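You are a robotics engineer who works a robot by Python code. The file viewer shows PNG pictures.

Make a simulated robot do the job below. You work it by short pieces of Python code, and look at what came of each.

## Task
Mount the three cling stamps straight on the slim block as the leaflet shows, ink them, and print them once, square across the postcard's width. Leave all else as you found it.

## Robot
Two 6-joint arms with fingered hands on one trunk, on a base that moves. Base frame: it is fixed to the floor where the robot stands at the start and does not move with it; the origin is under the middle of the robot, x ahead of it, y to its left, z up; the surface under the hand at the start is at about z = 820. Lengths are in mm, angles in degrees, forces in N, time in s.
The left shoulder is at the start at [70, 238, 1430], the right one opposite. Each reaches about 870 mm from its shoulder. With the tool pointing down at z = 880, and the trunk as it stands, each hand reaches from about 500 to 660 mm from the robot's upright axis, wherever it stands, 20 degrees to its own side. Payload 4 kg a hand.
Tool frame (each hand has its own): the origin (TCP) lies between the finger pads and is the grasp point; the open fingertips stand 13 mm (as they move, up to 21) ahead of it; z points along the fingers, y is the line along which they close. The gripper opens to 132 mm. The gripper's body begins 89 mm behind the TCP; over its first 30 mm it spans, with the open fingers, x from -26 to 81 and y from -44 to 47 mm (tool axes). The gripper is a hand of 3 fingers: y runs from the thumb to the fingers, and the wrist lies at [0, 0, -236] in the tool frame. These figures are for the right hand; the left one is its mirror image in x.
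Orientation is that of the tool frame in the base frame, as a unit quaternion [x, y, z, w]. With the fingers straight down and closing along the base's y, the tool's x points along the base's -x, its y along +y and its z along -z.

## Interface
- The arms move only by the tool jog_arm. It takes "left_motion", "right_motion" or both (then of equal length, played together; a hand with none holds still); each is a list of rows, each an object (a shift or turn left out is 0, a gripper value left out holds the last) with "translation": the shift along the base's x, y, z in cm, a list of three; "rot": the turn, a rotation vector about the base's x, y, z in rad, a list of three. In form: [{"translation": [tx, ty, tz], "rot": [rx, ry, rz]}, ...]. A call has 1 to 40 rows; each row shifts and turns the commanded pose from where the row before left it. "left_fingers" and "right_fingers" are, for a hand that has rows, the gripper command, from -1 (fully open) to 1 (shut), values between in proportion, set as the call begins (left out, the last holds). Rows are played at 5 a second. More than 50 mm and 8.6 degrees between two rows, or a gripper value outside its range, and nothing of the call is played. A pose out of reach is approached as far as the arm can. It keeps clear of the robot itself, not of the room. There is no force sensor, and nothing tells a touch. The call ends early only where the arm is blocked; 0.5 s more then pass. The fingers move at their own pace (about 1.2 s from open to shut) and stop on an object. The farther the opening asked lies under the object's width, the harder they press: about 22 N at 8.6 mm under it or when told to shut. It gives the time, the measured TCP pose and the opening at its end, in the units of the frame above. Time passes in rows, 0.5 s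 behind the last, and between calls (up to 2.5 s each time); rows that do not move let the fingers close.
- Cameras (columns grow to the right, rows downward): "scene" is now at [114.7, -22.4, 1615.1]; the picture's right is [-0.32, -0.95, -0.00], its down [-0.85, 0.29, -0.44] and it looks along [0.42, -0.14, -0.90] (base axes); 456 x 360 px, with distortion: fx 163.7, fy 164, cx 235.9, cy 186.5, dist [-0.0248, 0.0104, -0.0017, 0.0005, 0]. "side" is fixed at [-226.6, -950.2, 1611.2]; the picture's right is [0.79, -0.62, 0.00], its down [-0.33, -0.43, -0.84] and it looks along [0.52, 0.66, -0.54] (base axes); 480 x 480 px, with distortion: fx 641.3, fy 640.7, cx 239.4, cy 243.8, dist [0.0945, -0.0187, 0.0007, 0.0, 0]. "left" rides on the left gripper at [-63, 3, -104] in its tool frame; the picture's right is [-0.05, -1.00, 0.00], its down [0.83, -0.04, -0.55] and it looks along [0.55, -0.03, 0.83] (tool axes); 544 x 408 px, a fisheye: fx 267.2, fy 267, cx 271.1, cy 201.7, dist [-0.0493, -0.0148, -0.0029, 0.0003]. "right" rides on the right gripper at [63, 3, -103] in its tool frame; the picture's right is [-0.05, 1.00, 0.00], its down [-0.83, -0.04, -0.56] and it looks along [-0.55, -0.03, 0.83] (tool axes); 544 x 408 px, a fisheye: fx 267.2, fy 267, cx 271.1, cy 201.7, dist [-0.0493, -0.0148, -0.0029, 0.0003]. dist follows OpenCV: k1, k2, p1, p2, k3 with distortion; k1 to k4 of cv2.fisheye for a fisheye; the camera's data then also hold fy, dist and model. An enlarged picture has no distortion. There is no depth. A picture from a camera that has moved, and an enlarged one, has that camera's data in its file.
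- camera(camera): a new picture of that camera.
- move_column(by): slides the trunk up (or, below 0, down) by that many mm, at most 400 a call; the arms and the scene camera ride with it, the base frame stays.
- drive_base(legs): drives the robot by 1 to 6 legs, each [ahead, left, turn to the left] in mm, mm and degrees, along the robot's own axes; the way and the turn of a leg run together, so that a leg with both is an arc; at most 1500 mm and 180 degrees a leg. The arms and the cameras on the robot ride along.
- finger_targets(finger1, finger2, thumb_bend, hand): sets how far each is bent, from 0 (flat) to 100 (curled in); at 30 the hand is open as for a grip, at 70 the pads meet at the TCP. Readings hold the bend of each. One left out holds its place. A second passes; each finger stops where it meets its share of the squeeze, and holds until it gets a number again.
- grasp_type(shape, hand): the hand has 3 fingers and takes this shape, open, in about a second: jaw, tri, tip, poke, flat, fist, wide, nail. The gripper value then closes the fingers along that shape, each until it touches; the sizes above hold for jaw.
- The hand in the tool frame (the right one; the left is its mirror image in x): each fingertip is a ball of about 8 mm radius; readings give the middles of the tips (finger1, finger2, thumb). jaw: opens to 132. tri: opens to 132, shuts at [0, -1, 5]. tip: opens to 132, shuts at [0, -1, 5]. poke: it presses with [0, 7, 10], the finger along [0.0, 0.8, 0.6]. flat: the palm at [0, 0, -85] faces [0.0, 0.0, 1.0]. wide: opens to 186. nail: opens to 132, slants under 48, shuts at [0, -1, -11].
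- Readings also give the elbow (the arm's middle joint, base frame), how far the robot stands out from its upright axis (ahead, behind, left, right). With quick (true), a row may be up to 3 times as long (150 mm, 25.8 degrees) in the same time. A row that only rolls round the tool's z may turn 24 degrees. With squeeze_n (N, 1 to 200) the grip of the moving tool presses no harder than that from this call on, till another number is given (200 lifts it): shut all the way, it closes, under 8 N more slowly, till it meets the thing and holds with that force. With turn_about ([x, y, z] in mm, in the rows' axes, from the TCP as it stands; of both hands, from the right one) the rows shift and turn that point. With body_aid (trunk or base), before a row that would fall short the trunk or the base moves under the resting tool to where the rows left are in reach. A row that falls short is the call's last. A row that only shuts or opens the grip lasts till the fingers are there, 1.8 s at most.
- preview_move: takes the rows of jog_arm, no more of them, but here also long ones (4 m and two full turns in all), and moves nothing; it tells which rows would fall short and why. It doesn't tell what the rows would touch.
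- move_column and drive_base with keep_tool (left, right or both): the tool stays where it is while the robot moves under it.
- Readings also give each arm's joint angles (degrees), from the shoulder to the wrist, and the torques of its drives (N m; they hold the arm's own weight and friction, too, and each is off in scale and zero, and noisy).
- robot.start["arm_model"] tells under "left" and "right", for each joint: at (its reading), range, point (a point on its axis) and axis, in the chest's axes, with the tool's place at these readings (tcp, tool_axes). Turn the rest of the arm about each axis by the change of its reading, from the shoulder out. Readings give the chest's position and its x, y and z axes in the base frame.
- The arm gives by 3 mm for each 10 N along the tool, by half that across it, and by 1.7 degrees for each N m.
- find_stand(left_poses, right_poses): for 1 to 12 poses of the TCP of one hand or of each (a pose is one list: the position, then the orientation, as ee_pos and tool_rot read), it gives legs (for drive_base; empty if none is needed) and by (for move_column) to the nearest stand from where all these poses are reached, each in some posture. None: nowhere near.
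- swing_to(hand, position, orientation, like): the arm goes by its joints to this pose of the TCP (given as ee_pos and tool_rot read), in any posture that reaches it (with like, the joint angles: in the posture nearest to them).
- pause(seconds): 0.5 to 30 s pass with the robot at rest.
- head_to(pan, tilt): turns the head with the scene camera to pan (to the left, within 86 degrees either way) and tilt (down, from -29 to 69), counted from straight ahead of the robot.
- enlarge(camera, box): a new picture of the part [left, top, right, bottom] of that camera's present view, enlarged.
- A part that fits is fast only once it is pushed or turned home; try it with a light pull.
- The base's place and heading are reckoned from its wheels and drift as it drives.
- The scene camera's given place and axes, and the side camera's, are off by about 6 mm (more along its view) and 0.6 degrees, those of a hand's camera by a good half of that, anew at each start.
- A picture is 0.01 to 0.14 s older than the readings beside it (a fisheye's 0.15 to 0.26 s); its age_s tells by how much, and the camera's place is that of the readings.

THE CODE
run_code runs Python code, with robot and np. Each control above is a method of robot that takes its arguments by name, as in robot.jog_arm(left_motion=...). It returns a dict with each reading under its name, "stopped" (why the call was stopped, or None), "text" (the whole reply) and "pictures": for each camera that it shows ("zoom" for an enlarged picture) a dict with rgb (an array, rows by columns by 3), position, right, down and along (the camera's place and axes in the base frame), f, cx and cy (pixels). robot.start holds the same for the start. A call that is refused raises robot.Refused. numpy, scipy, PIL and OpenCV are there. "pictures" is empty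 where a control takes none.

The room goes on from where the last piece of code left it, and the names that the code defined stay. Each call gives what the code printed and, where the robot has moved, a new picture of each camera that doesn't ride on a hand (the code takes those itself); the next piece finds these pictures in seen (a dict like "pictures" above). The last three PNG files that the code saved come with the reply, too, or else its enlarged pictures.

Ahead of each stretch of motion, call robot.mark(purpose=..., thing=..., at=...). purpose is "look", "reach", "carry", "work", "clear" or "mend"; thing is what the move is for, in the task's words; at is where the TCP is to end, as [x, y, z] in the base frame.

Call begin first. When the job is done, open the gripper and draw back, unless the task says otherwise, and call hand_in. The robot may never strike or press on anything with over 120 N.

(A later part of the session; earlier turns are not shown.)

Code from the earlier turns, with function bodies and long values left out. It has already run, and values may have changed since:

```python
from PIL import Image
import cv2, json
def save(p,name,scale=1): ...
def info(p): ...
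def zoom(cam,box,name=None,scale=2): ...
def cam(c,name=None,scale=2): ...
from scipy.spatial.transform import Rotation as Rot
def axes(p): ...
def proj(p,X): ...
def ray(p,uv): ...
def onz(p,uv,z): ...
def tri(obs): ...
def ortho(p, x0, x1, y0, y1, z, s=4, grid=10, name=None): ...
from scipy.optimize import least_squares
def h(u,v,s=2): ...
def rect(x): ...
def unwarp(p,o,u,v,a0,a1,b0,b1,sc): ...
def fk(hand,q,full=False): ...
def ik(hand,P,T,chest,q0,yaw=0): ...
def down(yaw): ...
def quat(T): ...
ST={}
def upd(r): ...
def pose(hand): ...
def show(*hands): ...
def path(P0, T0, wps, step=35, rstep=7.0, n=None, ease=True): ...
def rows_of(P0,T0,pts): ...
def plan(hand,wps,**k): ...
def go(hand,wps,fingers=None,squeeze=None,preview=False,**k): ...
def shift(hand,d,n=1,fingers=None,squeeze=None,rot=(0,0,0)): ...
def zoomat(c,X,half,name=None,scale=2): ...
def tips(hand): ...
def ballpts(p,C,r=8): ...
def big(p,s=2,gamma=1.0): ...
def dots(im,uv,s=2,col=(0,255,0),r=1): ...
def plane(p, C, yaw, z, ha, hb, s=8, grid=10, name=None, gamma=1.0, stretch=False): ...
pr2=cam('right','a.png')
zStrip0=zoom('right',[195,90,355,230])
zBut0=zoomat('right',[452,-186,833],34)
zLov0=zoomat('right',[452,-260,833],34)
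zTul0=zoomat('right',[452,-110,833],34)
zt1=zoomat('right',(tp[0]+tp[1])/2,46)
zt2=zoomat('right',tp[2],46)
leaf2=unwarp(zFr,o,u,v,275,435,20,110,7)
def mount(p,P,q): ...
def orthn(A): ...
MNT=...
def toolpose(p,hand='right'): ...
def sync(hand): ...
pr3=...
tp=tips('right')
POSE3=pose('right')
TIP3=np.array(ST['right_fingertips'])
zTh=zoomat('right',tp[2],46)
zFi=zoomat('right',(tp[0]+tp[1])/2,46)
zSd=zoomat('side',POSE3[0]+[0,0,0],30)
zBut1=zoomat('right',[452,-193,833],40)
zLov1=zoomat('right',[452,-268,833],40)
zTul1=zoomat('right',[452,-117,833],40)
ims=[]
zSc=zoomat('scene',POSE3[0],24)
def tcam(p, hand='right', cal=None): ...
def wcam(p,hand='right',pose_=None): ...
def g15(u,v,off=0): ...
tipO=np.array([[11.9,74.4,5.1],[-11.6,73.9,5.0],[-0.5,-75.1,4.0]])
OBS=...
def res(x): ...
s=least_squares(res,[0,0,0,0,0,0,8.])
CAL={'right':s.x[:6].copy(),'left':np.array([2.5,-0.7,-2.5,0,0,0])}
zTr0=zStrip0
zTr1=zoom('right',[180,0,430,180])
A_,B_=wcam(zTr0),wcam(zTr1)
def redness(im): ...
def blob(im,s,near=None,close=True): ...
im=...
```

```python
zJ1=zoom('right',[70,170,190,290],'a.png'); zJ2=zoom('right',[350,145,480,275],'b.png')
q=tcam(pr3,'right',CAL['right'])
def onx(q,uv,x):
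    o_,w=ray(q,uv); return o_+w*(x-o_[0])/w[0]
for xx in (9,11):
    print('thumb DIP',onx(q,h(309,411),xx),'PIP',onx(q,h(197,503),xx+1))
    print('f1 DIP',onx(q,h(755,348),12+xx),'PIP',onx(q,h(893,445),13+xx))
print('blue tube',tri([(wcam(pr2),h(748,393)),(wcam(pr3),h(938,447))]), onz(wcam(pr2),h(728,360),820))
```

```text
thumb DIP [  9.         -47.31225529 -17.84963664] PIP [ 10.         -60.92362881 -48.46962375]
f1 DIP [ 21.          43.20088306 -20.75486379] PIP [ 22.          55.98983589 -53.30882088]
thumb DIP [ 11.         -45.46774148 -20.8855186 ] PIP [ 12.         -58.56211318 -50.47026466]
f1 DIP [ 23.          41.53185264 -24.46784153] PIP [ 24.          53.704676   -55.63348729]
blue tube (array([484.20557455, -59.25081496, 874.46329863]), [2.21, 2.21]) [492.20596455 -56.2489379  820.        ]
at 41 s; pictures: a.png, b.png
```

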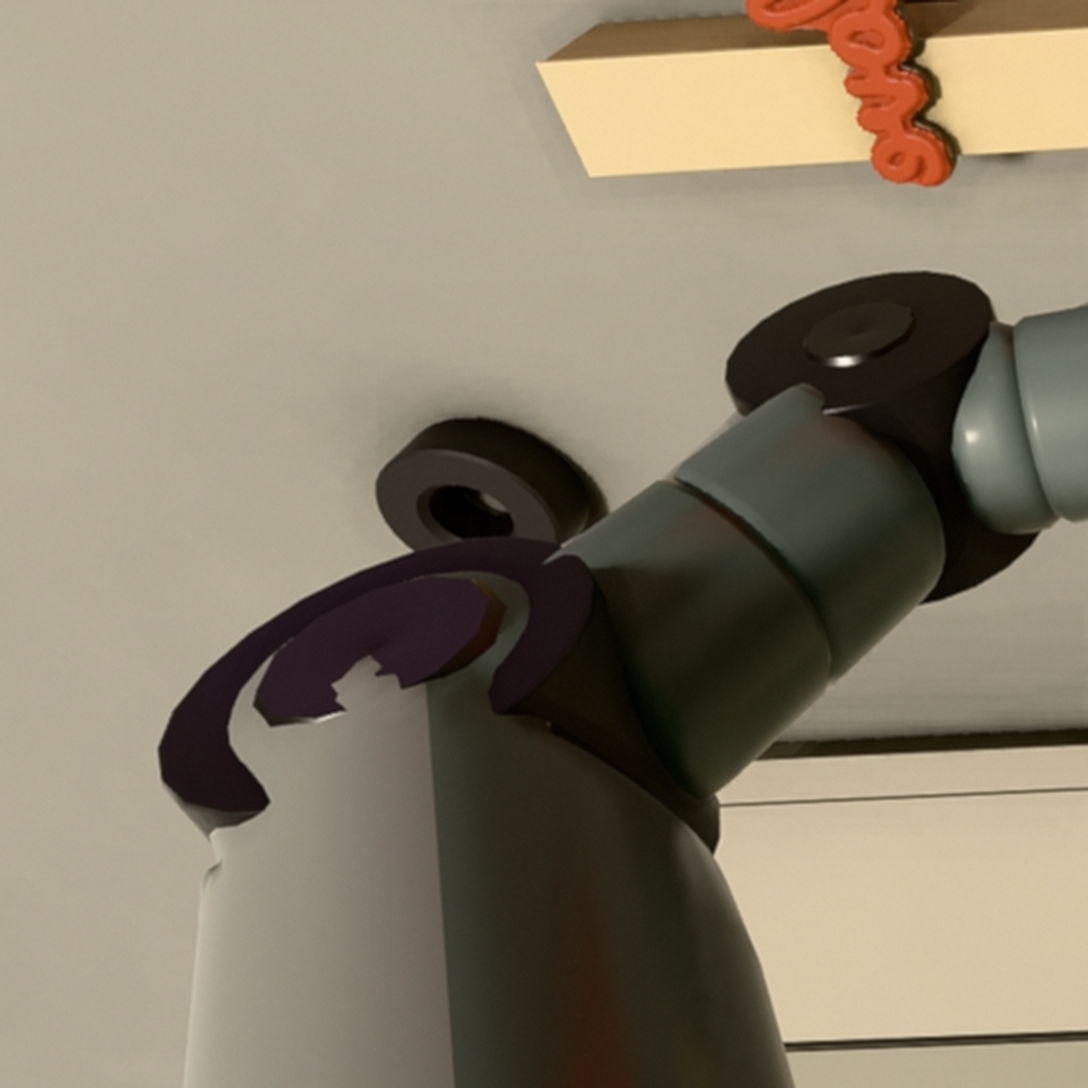

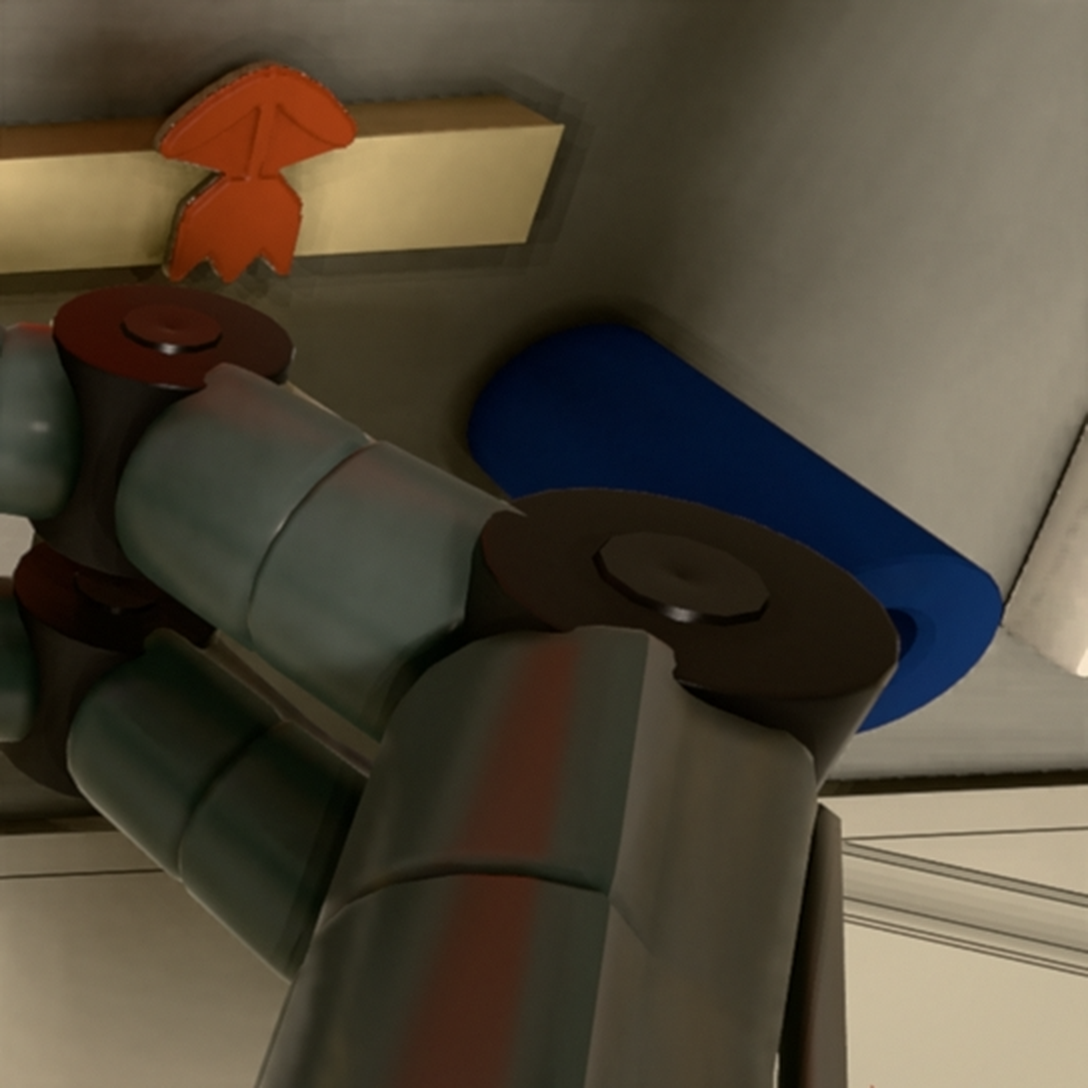

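```python
from scipy.spatial import cKDTree
TPL={}
g=leaf2.astype(int); red=((g[...,0]-g[...,1]>45)|(g.sum(2)<300))
n,lab,st,ce=cv2.connectedComponentsWithStats(red.astype(np.uint8))
# leaflet frame angle from the block outline
for nm,cx in (('but',304),('lov',588),('tul',850)):
    i=min([i for i in range(1,n) if st[i,4]>5000 and st[i,2]<300 and st[i,3]<300],key=lambda i:abs(ce[i,0]-cx))
    c=max(cv2.findContours((lab==i).astype(np.uint8),cv2.RETR_EXTERNAL,cv2.CHAIN_APPROX_NONE)[0],key=len)[:,0].astype(float)
    c=np.stack([c[:,0],-c[:,1]],1)/7; c-=(c.max(0)+c.min(0))/2; TPL[nm]=c; print(nm,np.ptp(c,axis=0))
def fit(p,nm,C,z,yaw0,half=22,s=10,name=None,fixscale=None,maskfn=None):
    # returns centre (x,y), yaw of the stamp's 'up' from +x, scale, rms ; p is a world camera
    im=plane(p,C,0,z,half,half,s=s,grid=0); m=blob(im,s)
    c=max(cv2.findContours(m,cv2.RETR_EXTERNAL,cv2.CHAIN_APPROX_NONE)[0],key=len)[:,0].astype(float)
    obs=np.stack([(c[:,0]+.5)/s-half,half-(c[:,1]+.5)/s],1)[::2]
    if maskfn is not None: obs=obs[maskfn(obs)]
    t=TPL[nm]; tr=cKDTree(t)
    def f(x):
        a=np.radians(x[2]); R=np.array([[np.cos(a),-np.sin(a)],[np.sin(a),np.cos(a)]])
        loc=(obs-x[:2])@R/(fixscale or x[3]); return np.r_[tr.query(loc)[0],(x[3]-1)*2]
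    c0=(obs.max(0)+obs.min(0))/2
    best=min((least_squares(f,[c0[0],c0[1],yaw0+d,1.],loss='cauchy',f_scale=0.3,diff_step=None,x_scale=[1,1,5,.05]) for d in (-8,0,8)),key=lambda r:r.cost)
    x=best.x; a=np.radians(x[2]); R=np.array([[np.cos(a),-np.sin(a)],[np.sin(a),np.cos(a)]])
    q=t@R.T*(fixscale or x[3])+x[:2]; im=np.ascontiguousarray(im)
    for a_,b_ in q[::3]: cv2.circle(im,(int((a_+half)*s),int((half-b_)*s)),1,(0,255,0),-1)
    if name: Image.fromarray(im).save(name)
    return dict(c=np.array([C[0]+x[1],C[1]-x[0]]),yaw=x[2],scale=x[3],med=float(np.median(np.abs(best.fun))),im=im)
def pf(f): return np.round(f['c'],2).tolist(),round(f['yaw'],1),round(f['scale'],3),round(f['med'],2)
ims=[];S0={}
for nm,a,b,C,y0 in (('tul',zTul0,zTul1,[448,-115],0),('but',zBut0,zBut1,[448,-191],0),('lov',zLov0,zLov1,[448,-266],-90)):
    fa=fit(wcam(a),nm,C,834,y0); fb=fit(wcam(b),nm,C,834,y0); print(nm,pf(fa),pf(fb)); ims.append(fb['im']); S0[nm]=fb
Image.fromarray(np.hstack(ims)).save('a.png')
plane(wcam(zBut1),S0['but']['c'],0,831,22,22,s=16,grid=5,name='b.png');
```

```text
but [22.         18.14285714]
lov [27.14285714 16.71428571]
tul [21.85714286 25.71428571]
tul ([449.03, -114.52], np.float64(0.7), np.float64(0.986), 0.23) ([446.65, -114.96], np.float64(1.6), np.float64(0.99), 0.16)
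but ([450.39, -189.98], np.float64(0.2), np.float64(0.979), 0.2) ([447.89, -190.46], np.float64(0.4), np.float64(0.969), 0.14)
lov ([451.2, -265.54], np.float64(-89.2), np.float64(0.978), 0.13) ([448.54, -265.86], np.float64(-89.6), np.float64(0.979), 0.12)
at 41 s; pictures: a.png, b.png
```

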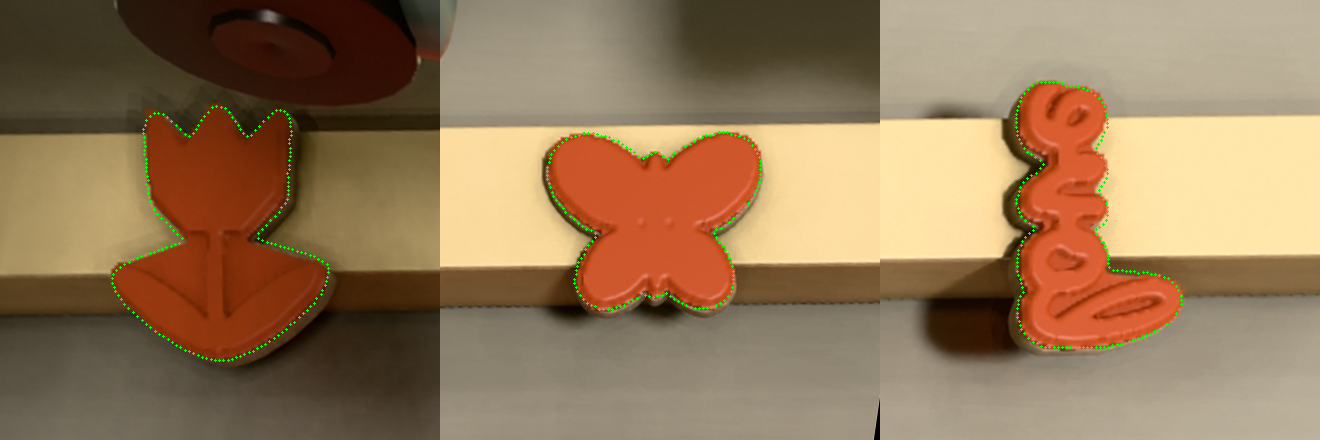

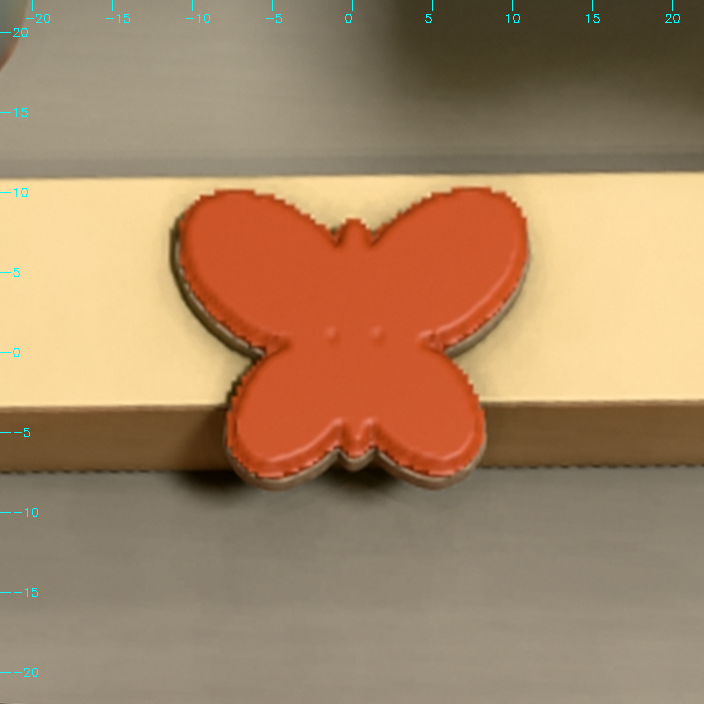

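```python
robot.mark(purpose='reach',thing='butterfly stamp',at=[448,-190.5,831.5])
c=S0['but']['c']
W=[([c[0]+1,c[1]-0.5,864],down(-85)),([c[0],c[1],843],down(-89.6))]
r=go('right',W,preview=True,step=12,rstep=8)
if 'fall short' not in r['text']:
    go('right',W,fingers=0.755,step=12,rstep=8)
    pr4=sync('right'); show('right'); POSE4=pose('right'); TIP4=np.array(ST['right_fingertips'])
    P,T=POSE4
    zd4=zoomat('side',P+[-6,8,-5],36,'b.png')
    zr4=zoomat('right',P+[0,0,-5],56,'a.png')
    zs4=zoomat('scene',P+[0,8,-5],24,'c.png')
```

```text
14 rows: every row is in reach
right fingertips at the last pose, as now bent (base frame): [[470.0, -179.0, 856.0], [471.0, -203.0, 856.0], [420.0, -191.0, 857.0]]
t 44.1 stopped None base [1.9, 261.2, -0.1] chest [1.5, 264.0, 1429.9]
right [ 446.5 -190.7  843.8] x [-0.014  1.     0.001] y [ 1.     0.014 -0.004] z [-0.004  0.001 -1.   ] w 16.7 nail bend [71.0, 71.0, 55.0]
   tips [[12.3, 15.6, -11.3], [-12.0, 16.1, -11.5], [0.6, -17.4, -12.3]] q [9.6, 28.0, 0.0, 69.1, 28.0, -81.3, -10.8] tq [10.65, 6.65, 0.99, 6.81, -0.06, 0.03, -0.06]
t 44.1 stopped None base [1.9, 261.2, -0.1] chest [1.5, 264.0, 1429.9]
right [ 447.8 -191.6  843.8] x [-0.014  1.     0.001] y [ 1.     0.014 -0.003] z [-0.003  0.001 -1.   ] w 16.7 nail bend [71.0, 71.0, 55.0]
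   tips [[12.3, 15.6, -11.3], [-12.0, 16.1, -11.5], [0.6, -17.4, -12.3]] q [9.6, 28.0, 0.0, 69.1, 28.0, -81.3, -10.8] tq [10.65, 6.65, 0.99, 6.81, -0.06, 0.03, -0.06]
at 44 s; pictures: scene, side, b.png, a.png, c.png
```

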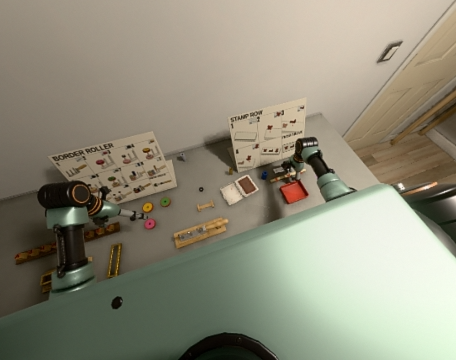

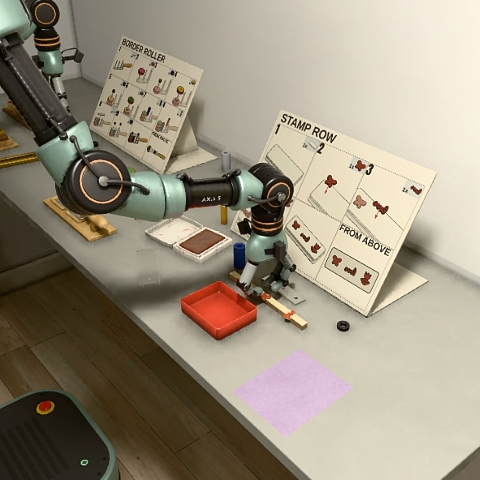

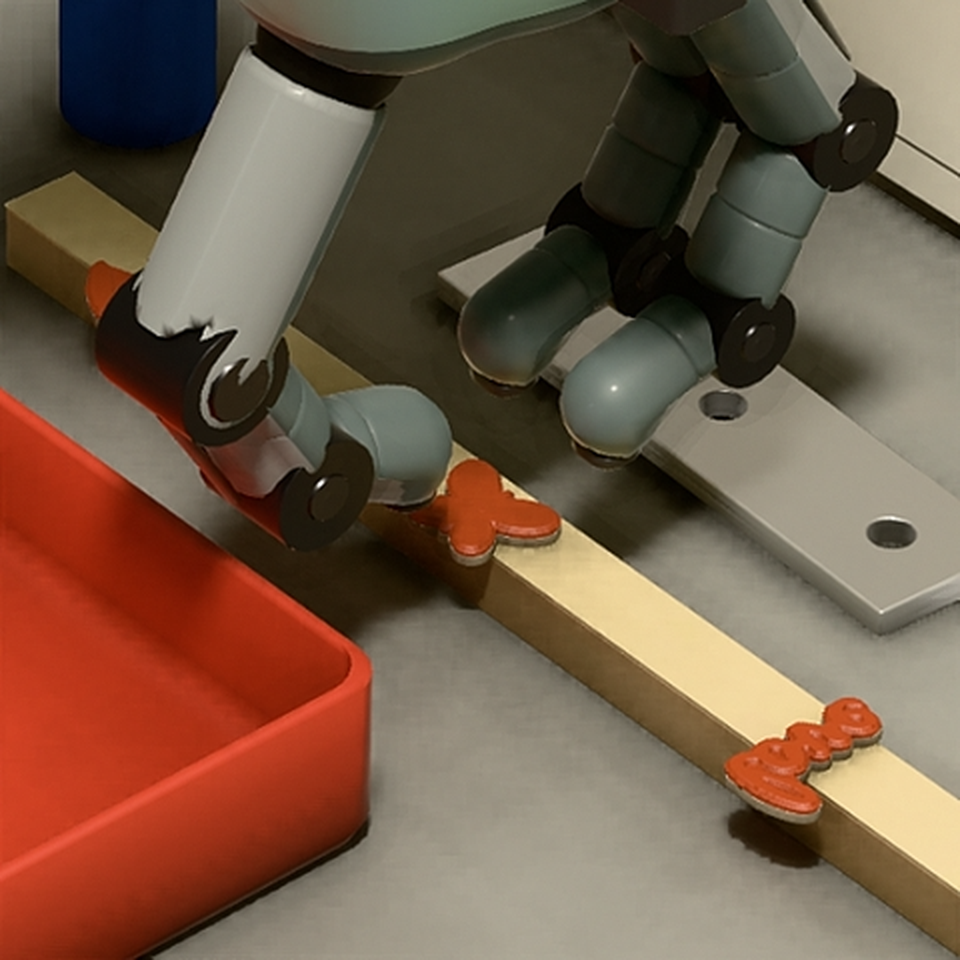

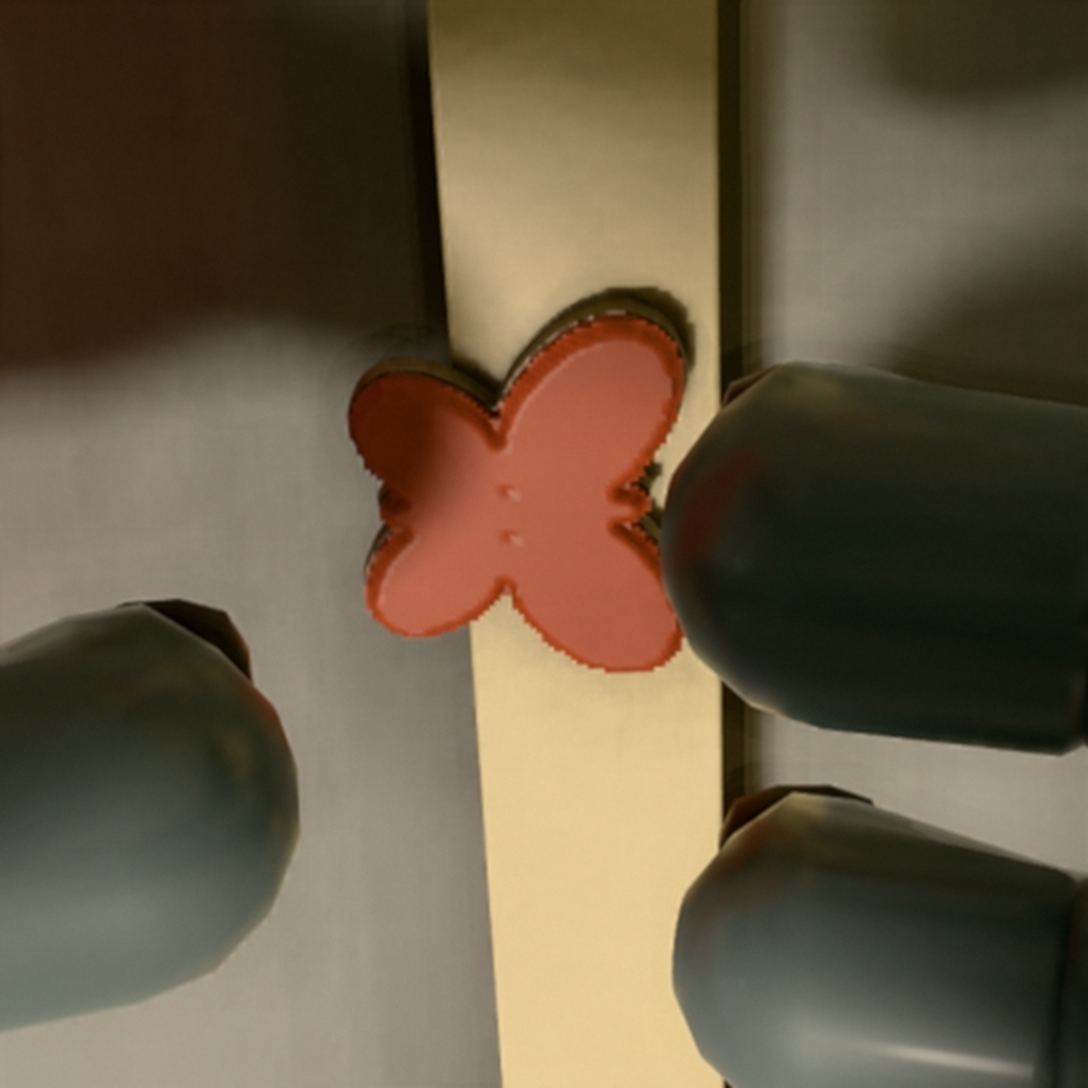

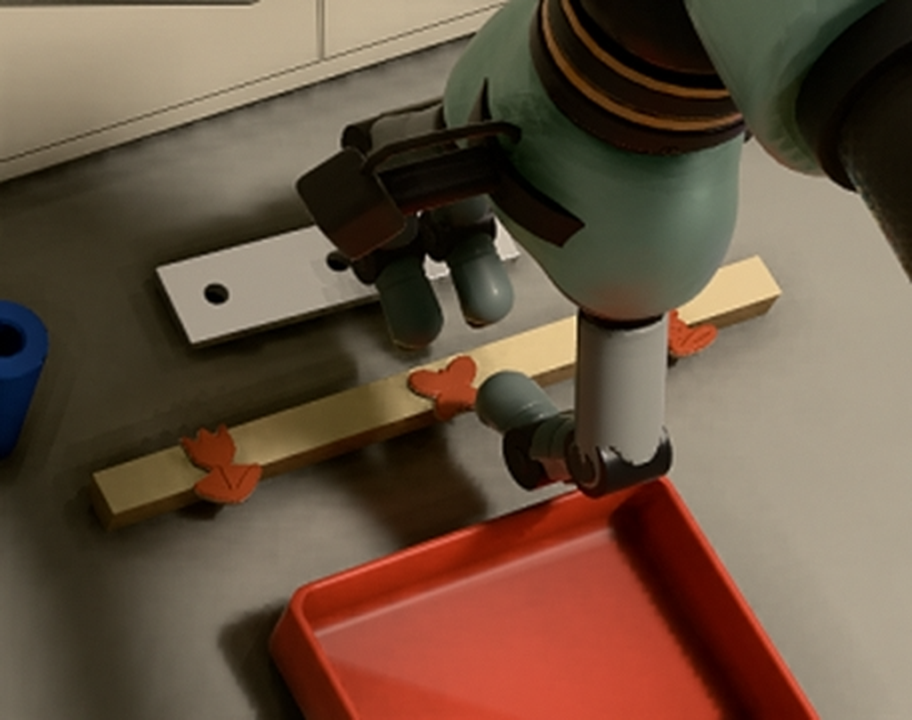

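```python
for z in (832,834,836):
    f=fit(wcam(zr4),'but',[448,-190.5],z,0); fb=fit(wcam(zBut1),'but',[448,-191],z,0); print(z,pf(f),pf(fb))
tp=tips('right')
ims=[]
for p,sc in ((zd4,5),(zs4,5)):
    im=big(p,sc,0.6)
    for C in tp: dots(im,ballpts(p,C),sc)
    t=TPL['but']*0.975; dots(im,proj(p,np.c_[447.9+t[::6,1],-190.5-t[::6,0],np.full(len(t[::6]),834)]),sc,(0,255,255))
    uv=proj(p,P+[0,0,5])[0]*sc; x0,y0=int(uv[0]-520),int(uv[1]-400)
    print(x0,y0); ims.append(im[y0:y0+800,x0:x0+900])
Image.fromarray(ims[0]).save('a.png'); Image.fromarray(ims[1]).save('b.png')
im=big(zr4,2,0.6)
for C in tp: dots(im,ballpts(wcam(zr4),C),2)
Image.fromarray(im).save('c.png')
```

```text
832 ([448.77, -190.23], np.float64(0.2), np.float64(0.98), 0.16) ([448.73, -190.52], np.float64(0.4), np.float64(0.982), 0.15)
834 ([448.82, -189.11], np.float64(0.2), np.float64(0.962), 0.15) ([447.89, -190.46], np.float64(0.4), np.float64(0.969), 0.14)
836 ([448.89, -188.0], np.float64(0.1), np.float64(0.945), 0.17) ([447.05, -190.41], np.float64(0.4), np.float64(0.955), 0.14)
878 718
728 459
at 44 s; pictures: a.png, b.png, c.png
```

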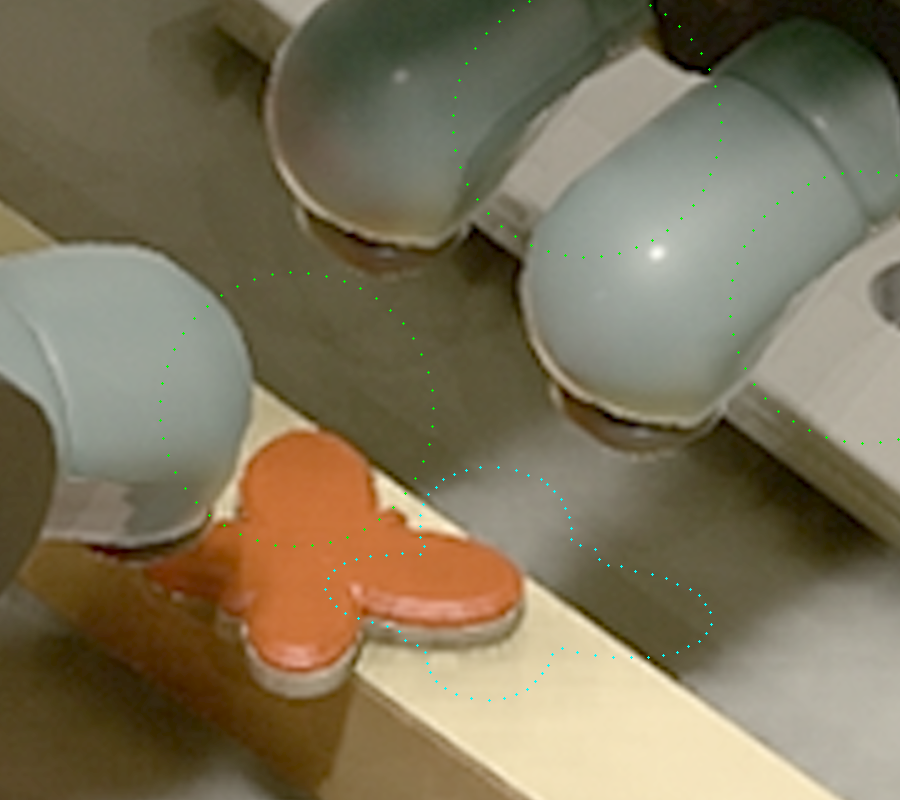

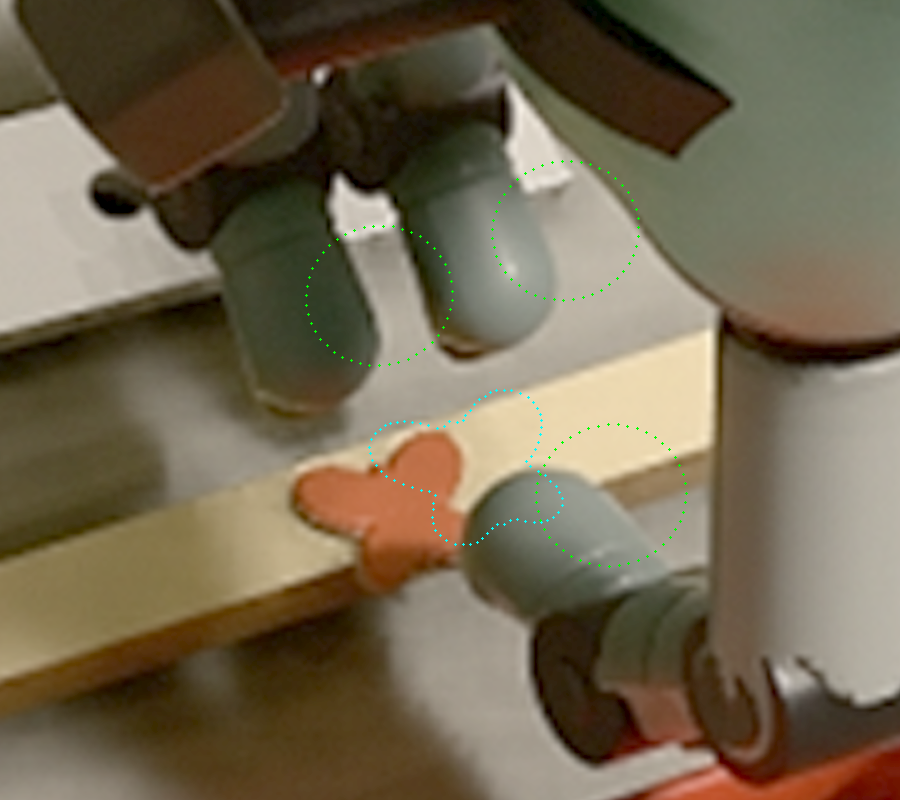

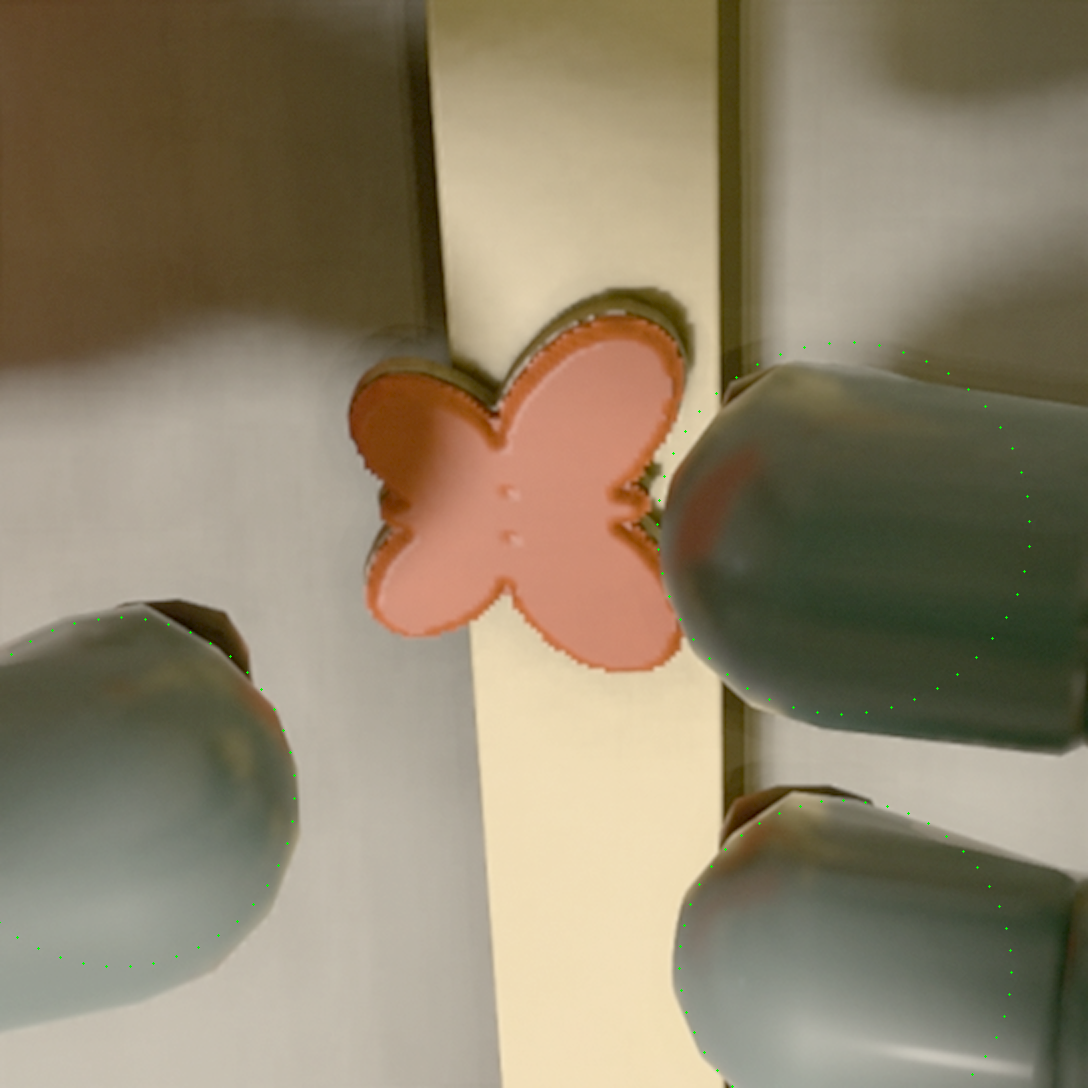

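```python
q=tcam(zr4,'right',CAL['right'])
for zz in (-0.5,-2):
    print(zz,[np.round(onz(q,h(*uv),zz),1).tolist() for uv in ((250,675),(226,610),(185,599),(722,405),(730,385),(721,838),(735,803),(775,787),(835,787))])
f=fit(wcam(zr4),'but',[448,-190.5],833.1,0); print(pf(f))
print('strip far edge',onz(wcam(zr4),h(720,500),830),'near',onz(wcam(zr4),h(455,450),830))
```

```text
-0.5 [[-0.9, -12.7, -0.5], [3.0, -13.4, -0.5], [3.7, -15.4, -0.5], [13.1, 11.1, -0.5], [14.1, 11.5, -0.5], [-12.3, 10.8, -0.5], [-10.0, 11.6, -0.5], [-9.1, 13.6, -0.5], [-9.3, 16.7, -0.5]]
-2 [[0.1, -12.4, -2.0], [3.9, -13.2, -2.0], [4.6, -15.1, -2.0], [13.8, 11.0, -2.0], [14.8, 11.4, -2.0], [-11.1, 10.7, -2.0], [-8.9, 11.5, -2.0], [-8.0, 13.5, -2.0], [-8.2, 16.6, -2.0]]
([448.8, -189.61], np.float64(0.2), np.float64(0.97), 0.15)
strip far edge [ 459.44906019 -191.45258584  830.        ] near [ 445.17537487 -187.8987598   830.        ]
at 44 s; pictures: none, as the robot has not moved
```

```python
def look(tag=None,off=(-6,8,0)):
    global zR,zD,zS
    p=sync('right'); show('right'); P,T=pose('right')
    zR=zoomat('right',P+[0,0,1],56); zD=zoomat('side',P+np.array(off),36); zS=zoomat('scene',P+[0,8,0],24)
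    Image.fromarray(big(zR,2,0.7)).save('a.png')
    im=big(zD,4,0.7); H,W=im.shape[:2]; Image.fromarray(im[H//2-450:H//2+350,W//2-550:W//2+450]).save('b.png')
    return p
go('right',[([448.0,-189.6,836],down(-89.8)),([448.0,-189.6,830.3],None)],step=4)
look(); zR5,zD5,zS5=zR,zD,zS; POSE5=pose('right')
```

```text
t 45.4 stopped None base [1.9, 261.2, -0.1] chest [3.4, 264.3, 1428.7]
right [ 446.8 -189.9  830.4] x [ 0.003  1.    -0.001] y [ 1.    -0.003 -0.001] z [-0.001 -0.001 -1.   ] w 16.9 nail bend [71.0, 71.0, 55.0]
   tips [[12.3, 15.6, -11.3], [-12.0, 16.1, -11.5], [0.6, -17.4, -12.3]] q [9.9, 26.9, 0.0, 66.9, 26.9, -79.1, -10.5] tq [10.23, 6.49, 0.85, 7.18, 0.04, 0.03, 0.15]
t 45.4 stopped None base [1.9, 261.2, -0.1] chest [3.4, 264.3, 1428.7]
right [ 447.  -189.7  831.3] x [ 0.002  1.    -0.002] y [ 1.    -0.002  0.   ] z [ 0.    -0.002 -1.   ] w 16.9 nail bend [71.0, 71.0, 55.0]
   tips [[12.3, 15.6, -11.3], [-12.0, 16.1, -11.5], [0.6, -17.4, -12.3]] q [9.9, 26.9, 0.0, 66.9, 26.9, -79.1, -10.5] tq [10.23, 6.49, 0.85, 7.18, 0.04, 0.03, 0.15]
at 45 s; pictures: scene, side, a.png, b.png
```

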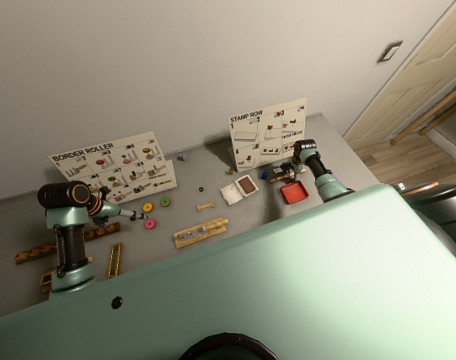

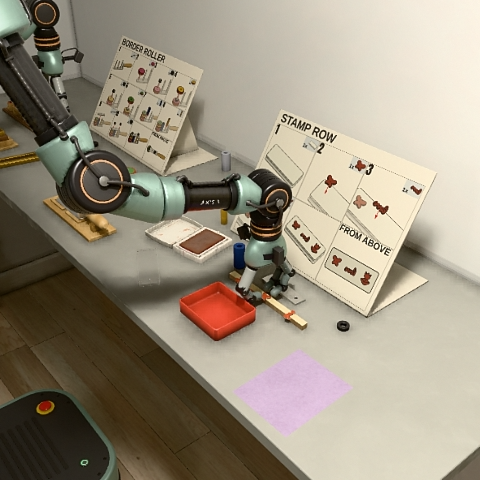

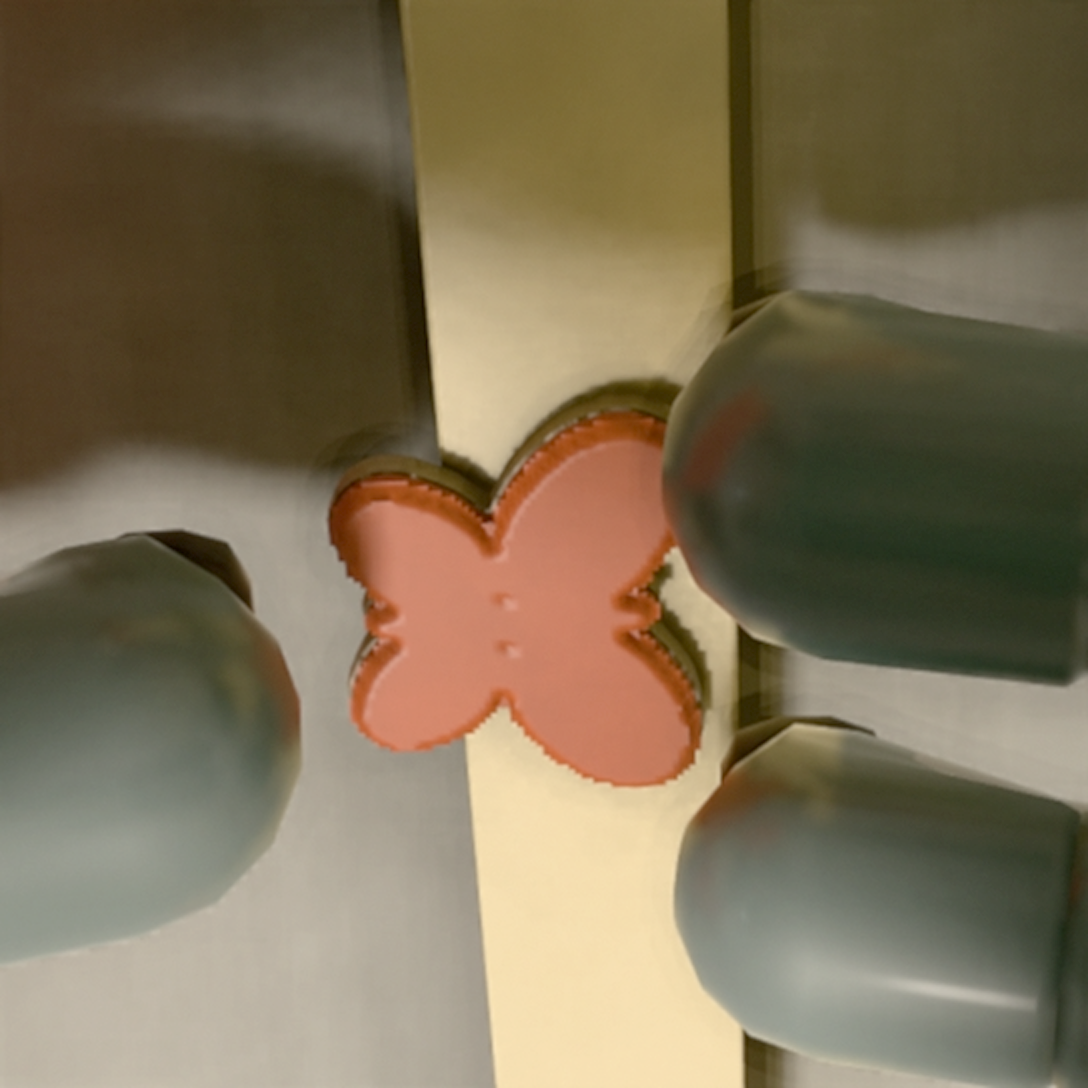

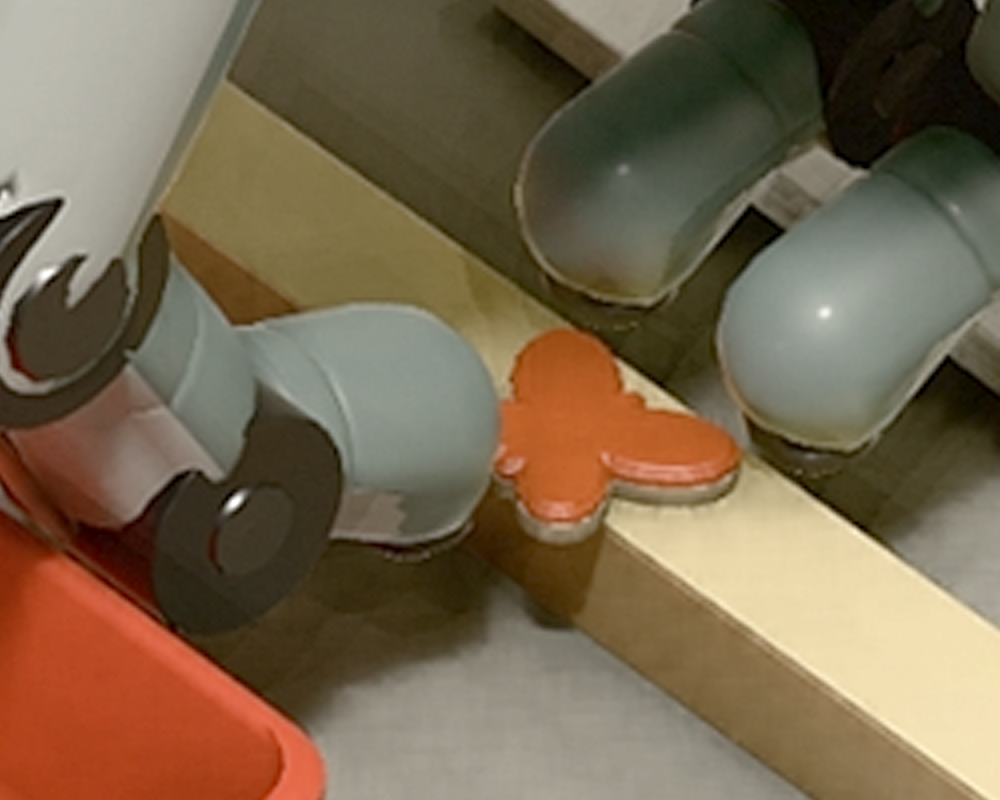

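```python
zT=zoom('side',[175,265,265,355]); 
a=plane(zT,[350,-165],0,852,80,70,s=5); b=plane(zd4,[350,-165],0,852,80,70,s=5)
Image.fromarray(np.hstack([b,a])).save('a.png'); save(zT,'b.png',2)
print(pf(fit(wcam(zR5),'but',[448,-190.5],833.1,0)))
```

```text
([447.89, -190.82], np.float64(-0.1), np.float64(0.987), 0.15)
at 45 s; pictures: a.png, b.png
```

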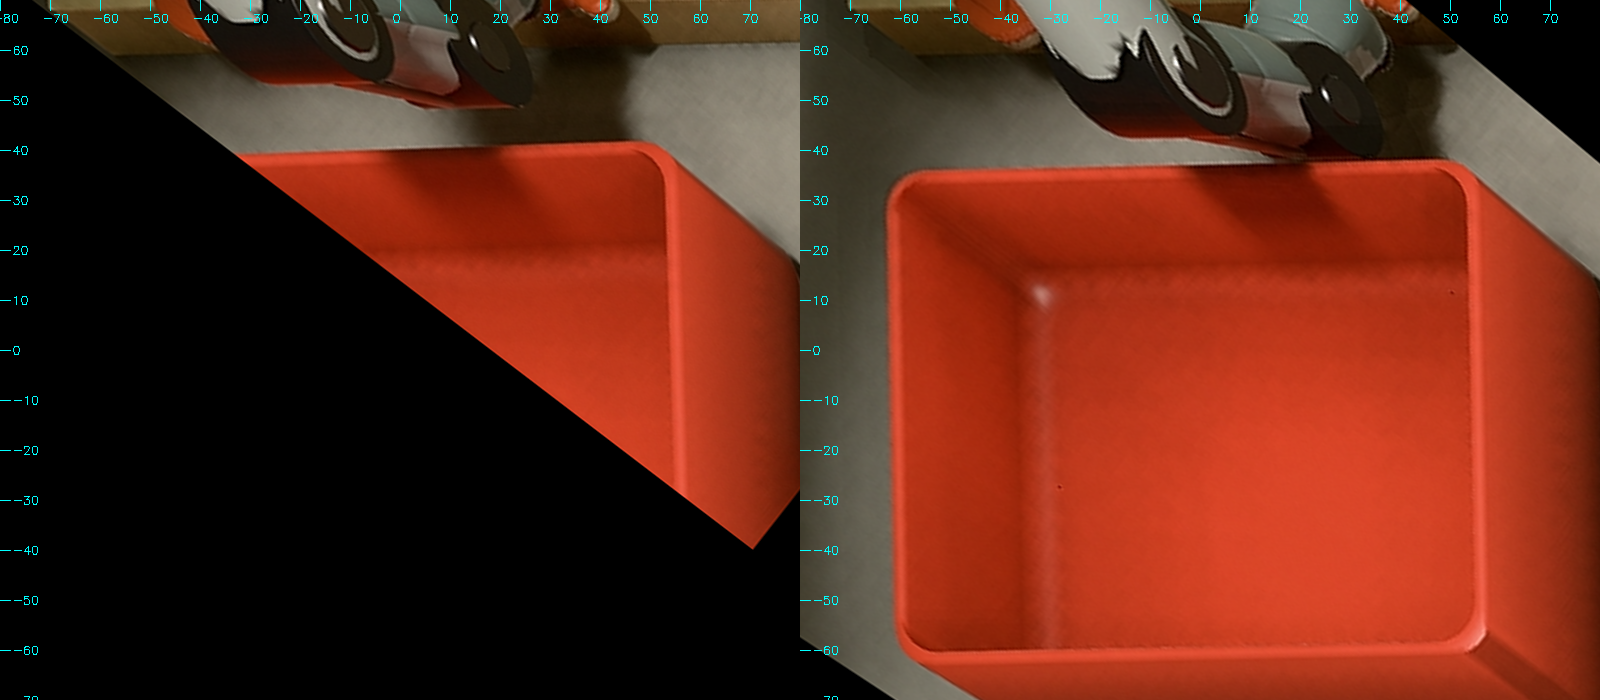

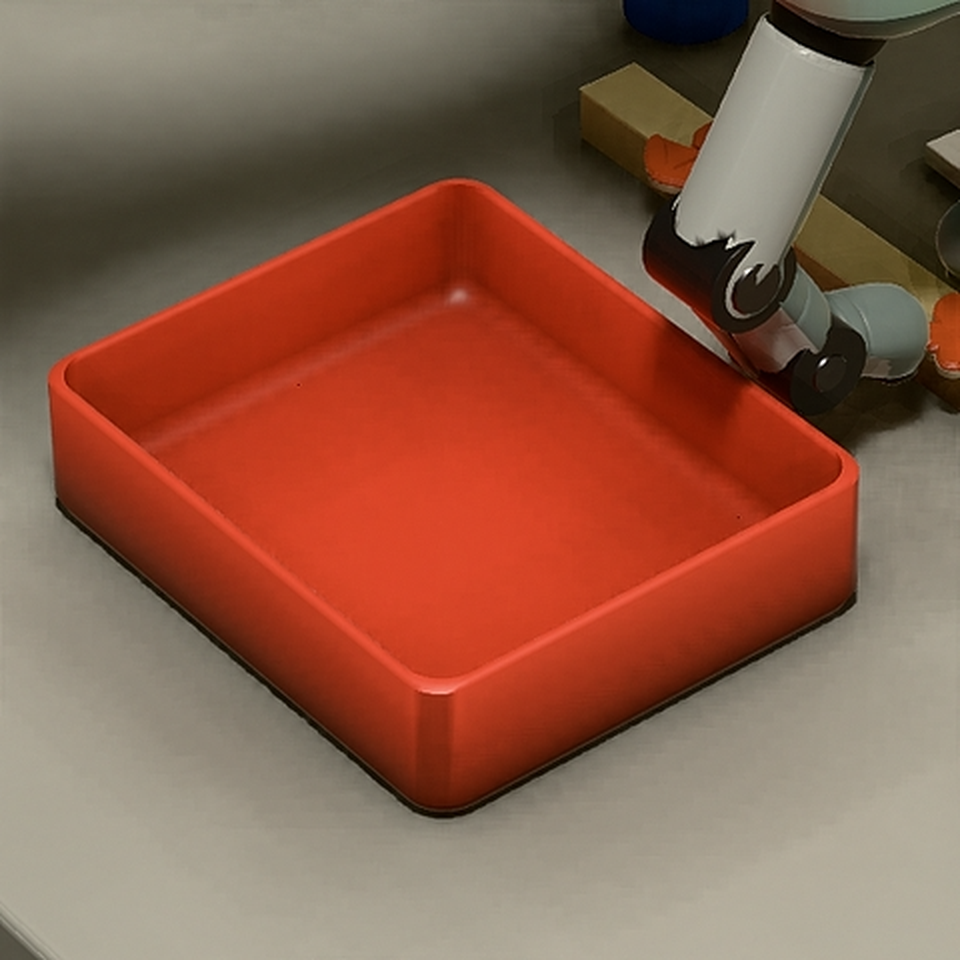

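```python
shift('right',[0,-0.2,-2.2],1)
look(); zR6,zD6=zR,zD
Image.fromarray(big(zD,4,0.7)[510:1310,410:1410]).save('c.png')
```

```text
t 46.1 stopped None base [1.9, 261.2, -0.1] chest [3.2, 264.4, 1428.7]
right [ 446.4 -189.5  828.5] x [ 0.003  1.    -0.001] y [ 1.    -0.003  0.001] z [ 0.001 -0.001 -1.   ] w 16.9 nail bend [71.0, 71.0, 55.0]
   tips [[12.3, 15.6, -11.3], [-12.0, 16.1, -11.5], [0.6, -17.4, -12.3]] q [10.0, 26.7, 0.0, 66.4, 26.8, -78.7, -10.7] tq [11.28, 6.06, 0.7, 6.45, -0.04, 0.0, -0.05]
t 46.1 stopped None base [1.9, 261.2, -0.1] chest [3.2, 264.4, 1428.7]
right [ 447.  -190.1  829. ] x [ 0.002  1.    -0.003] y [ 1.    -0.002  0.   ] z [ 0.    -0.003 -1.   ] w 16.9 nail bend [71.0, 71.0, 55.0]
   tips [[12.3, 15.6, -11.3], [-12.0, 16.1, -11.5], [0.6, -17.4, -12.3]] q [10.0, 26.7, 0.0, 66.4, 26.8, -78.7, -10.7] tq [11.28, 6.06, 0.7, 6.45, -0.04, 0.0, -0.05]
at 46 s; pictures: scene, side, a.png, b.png, c.png
```

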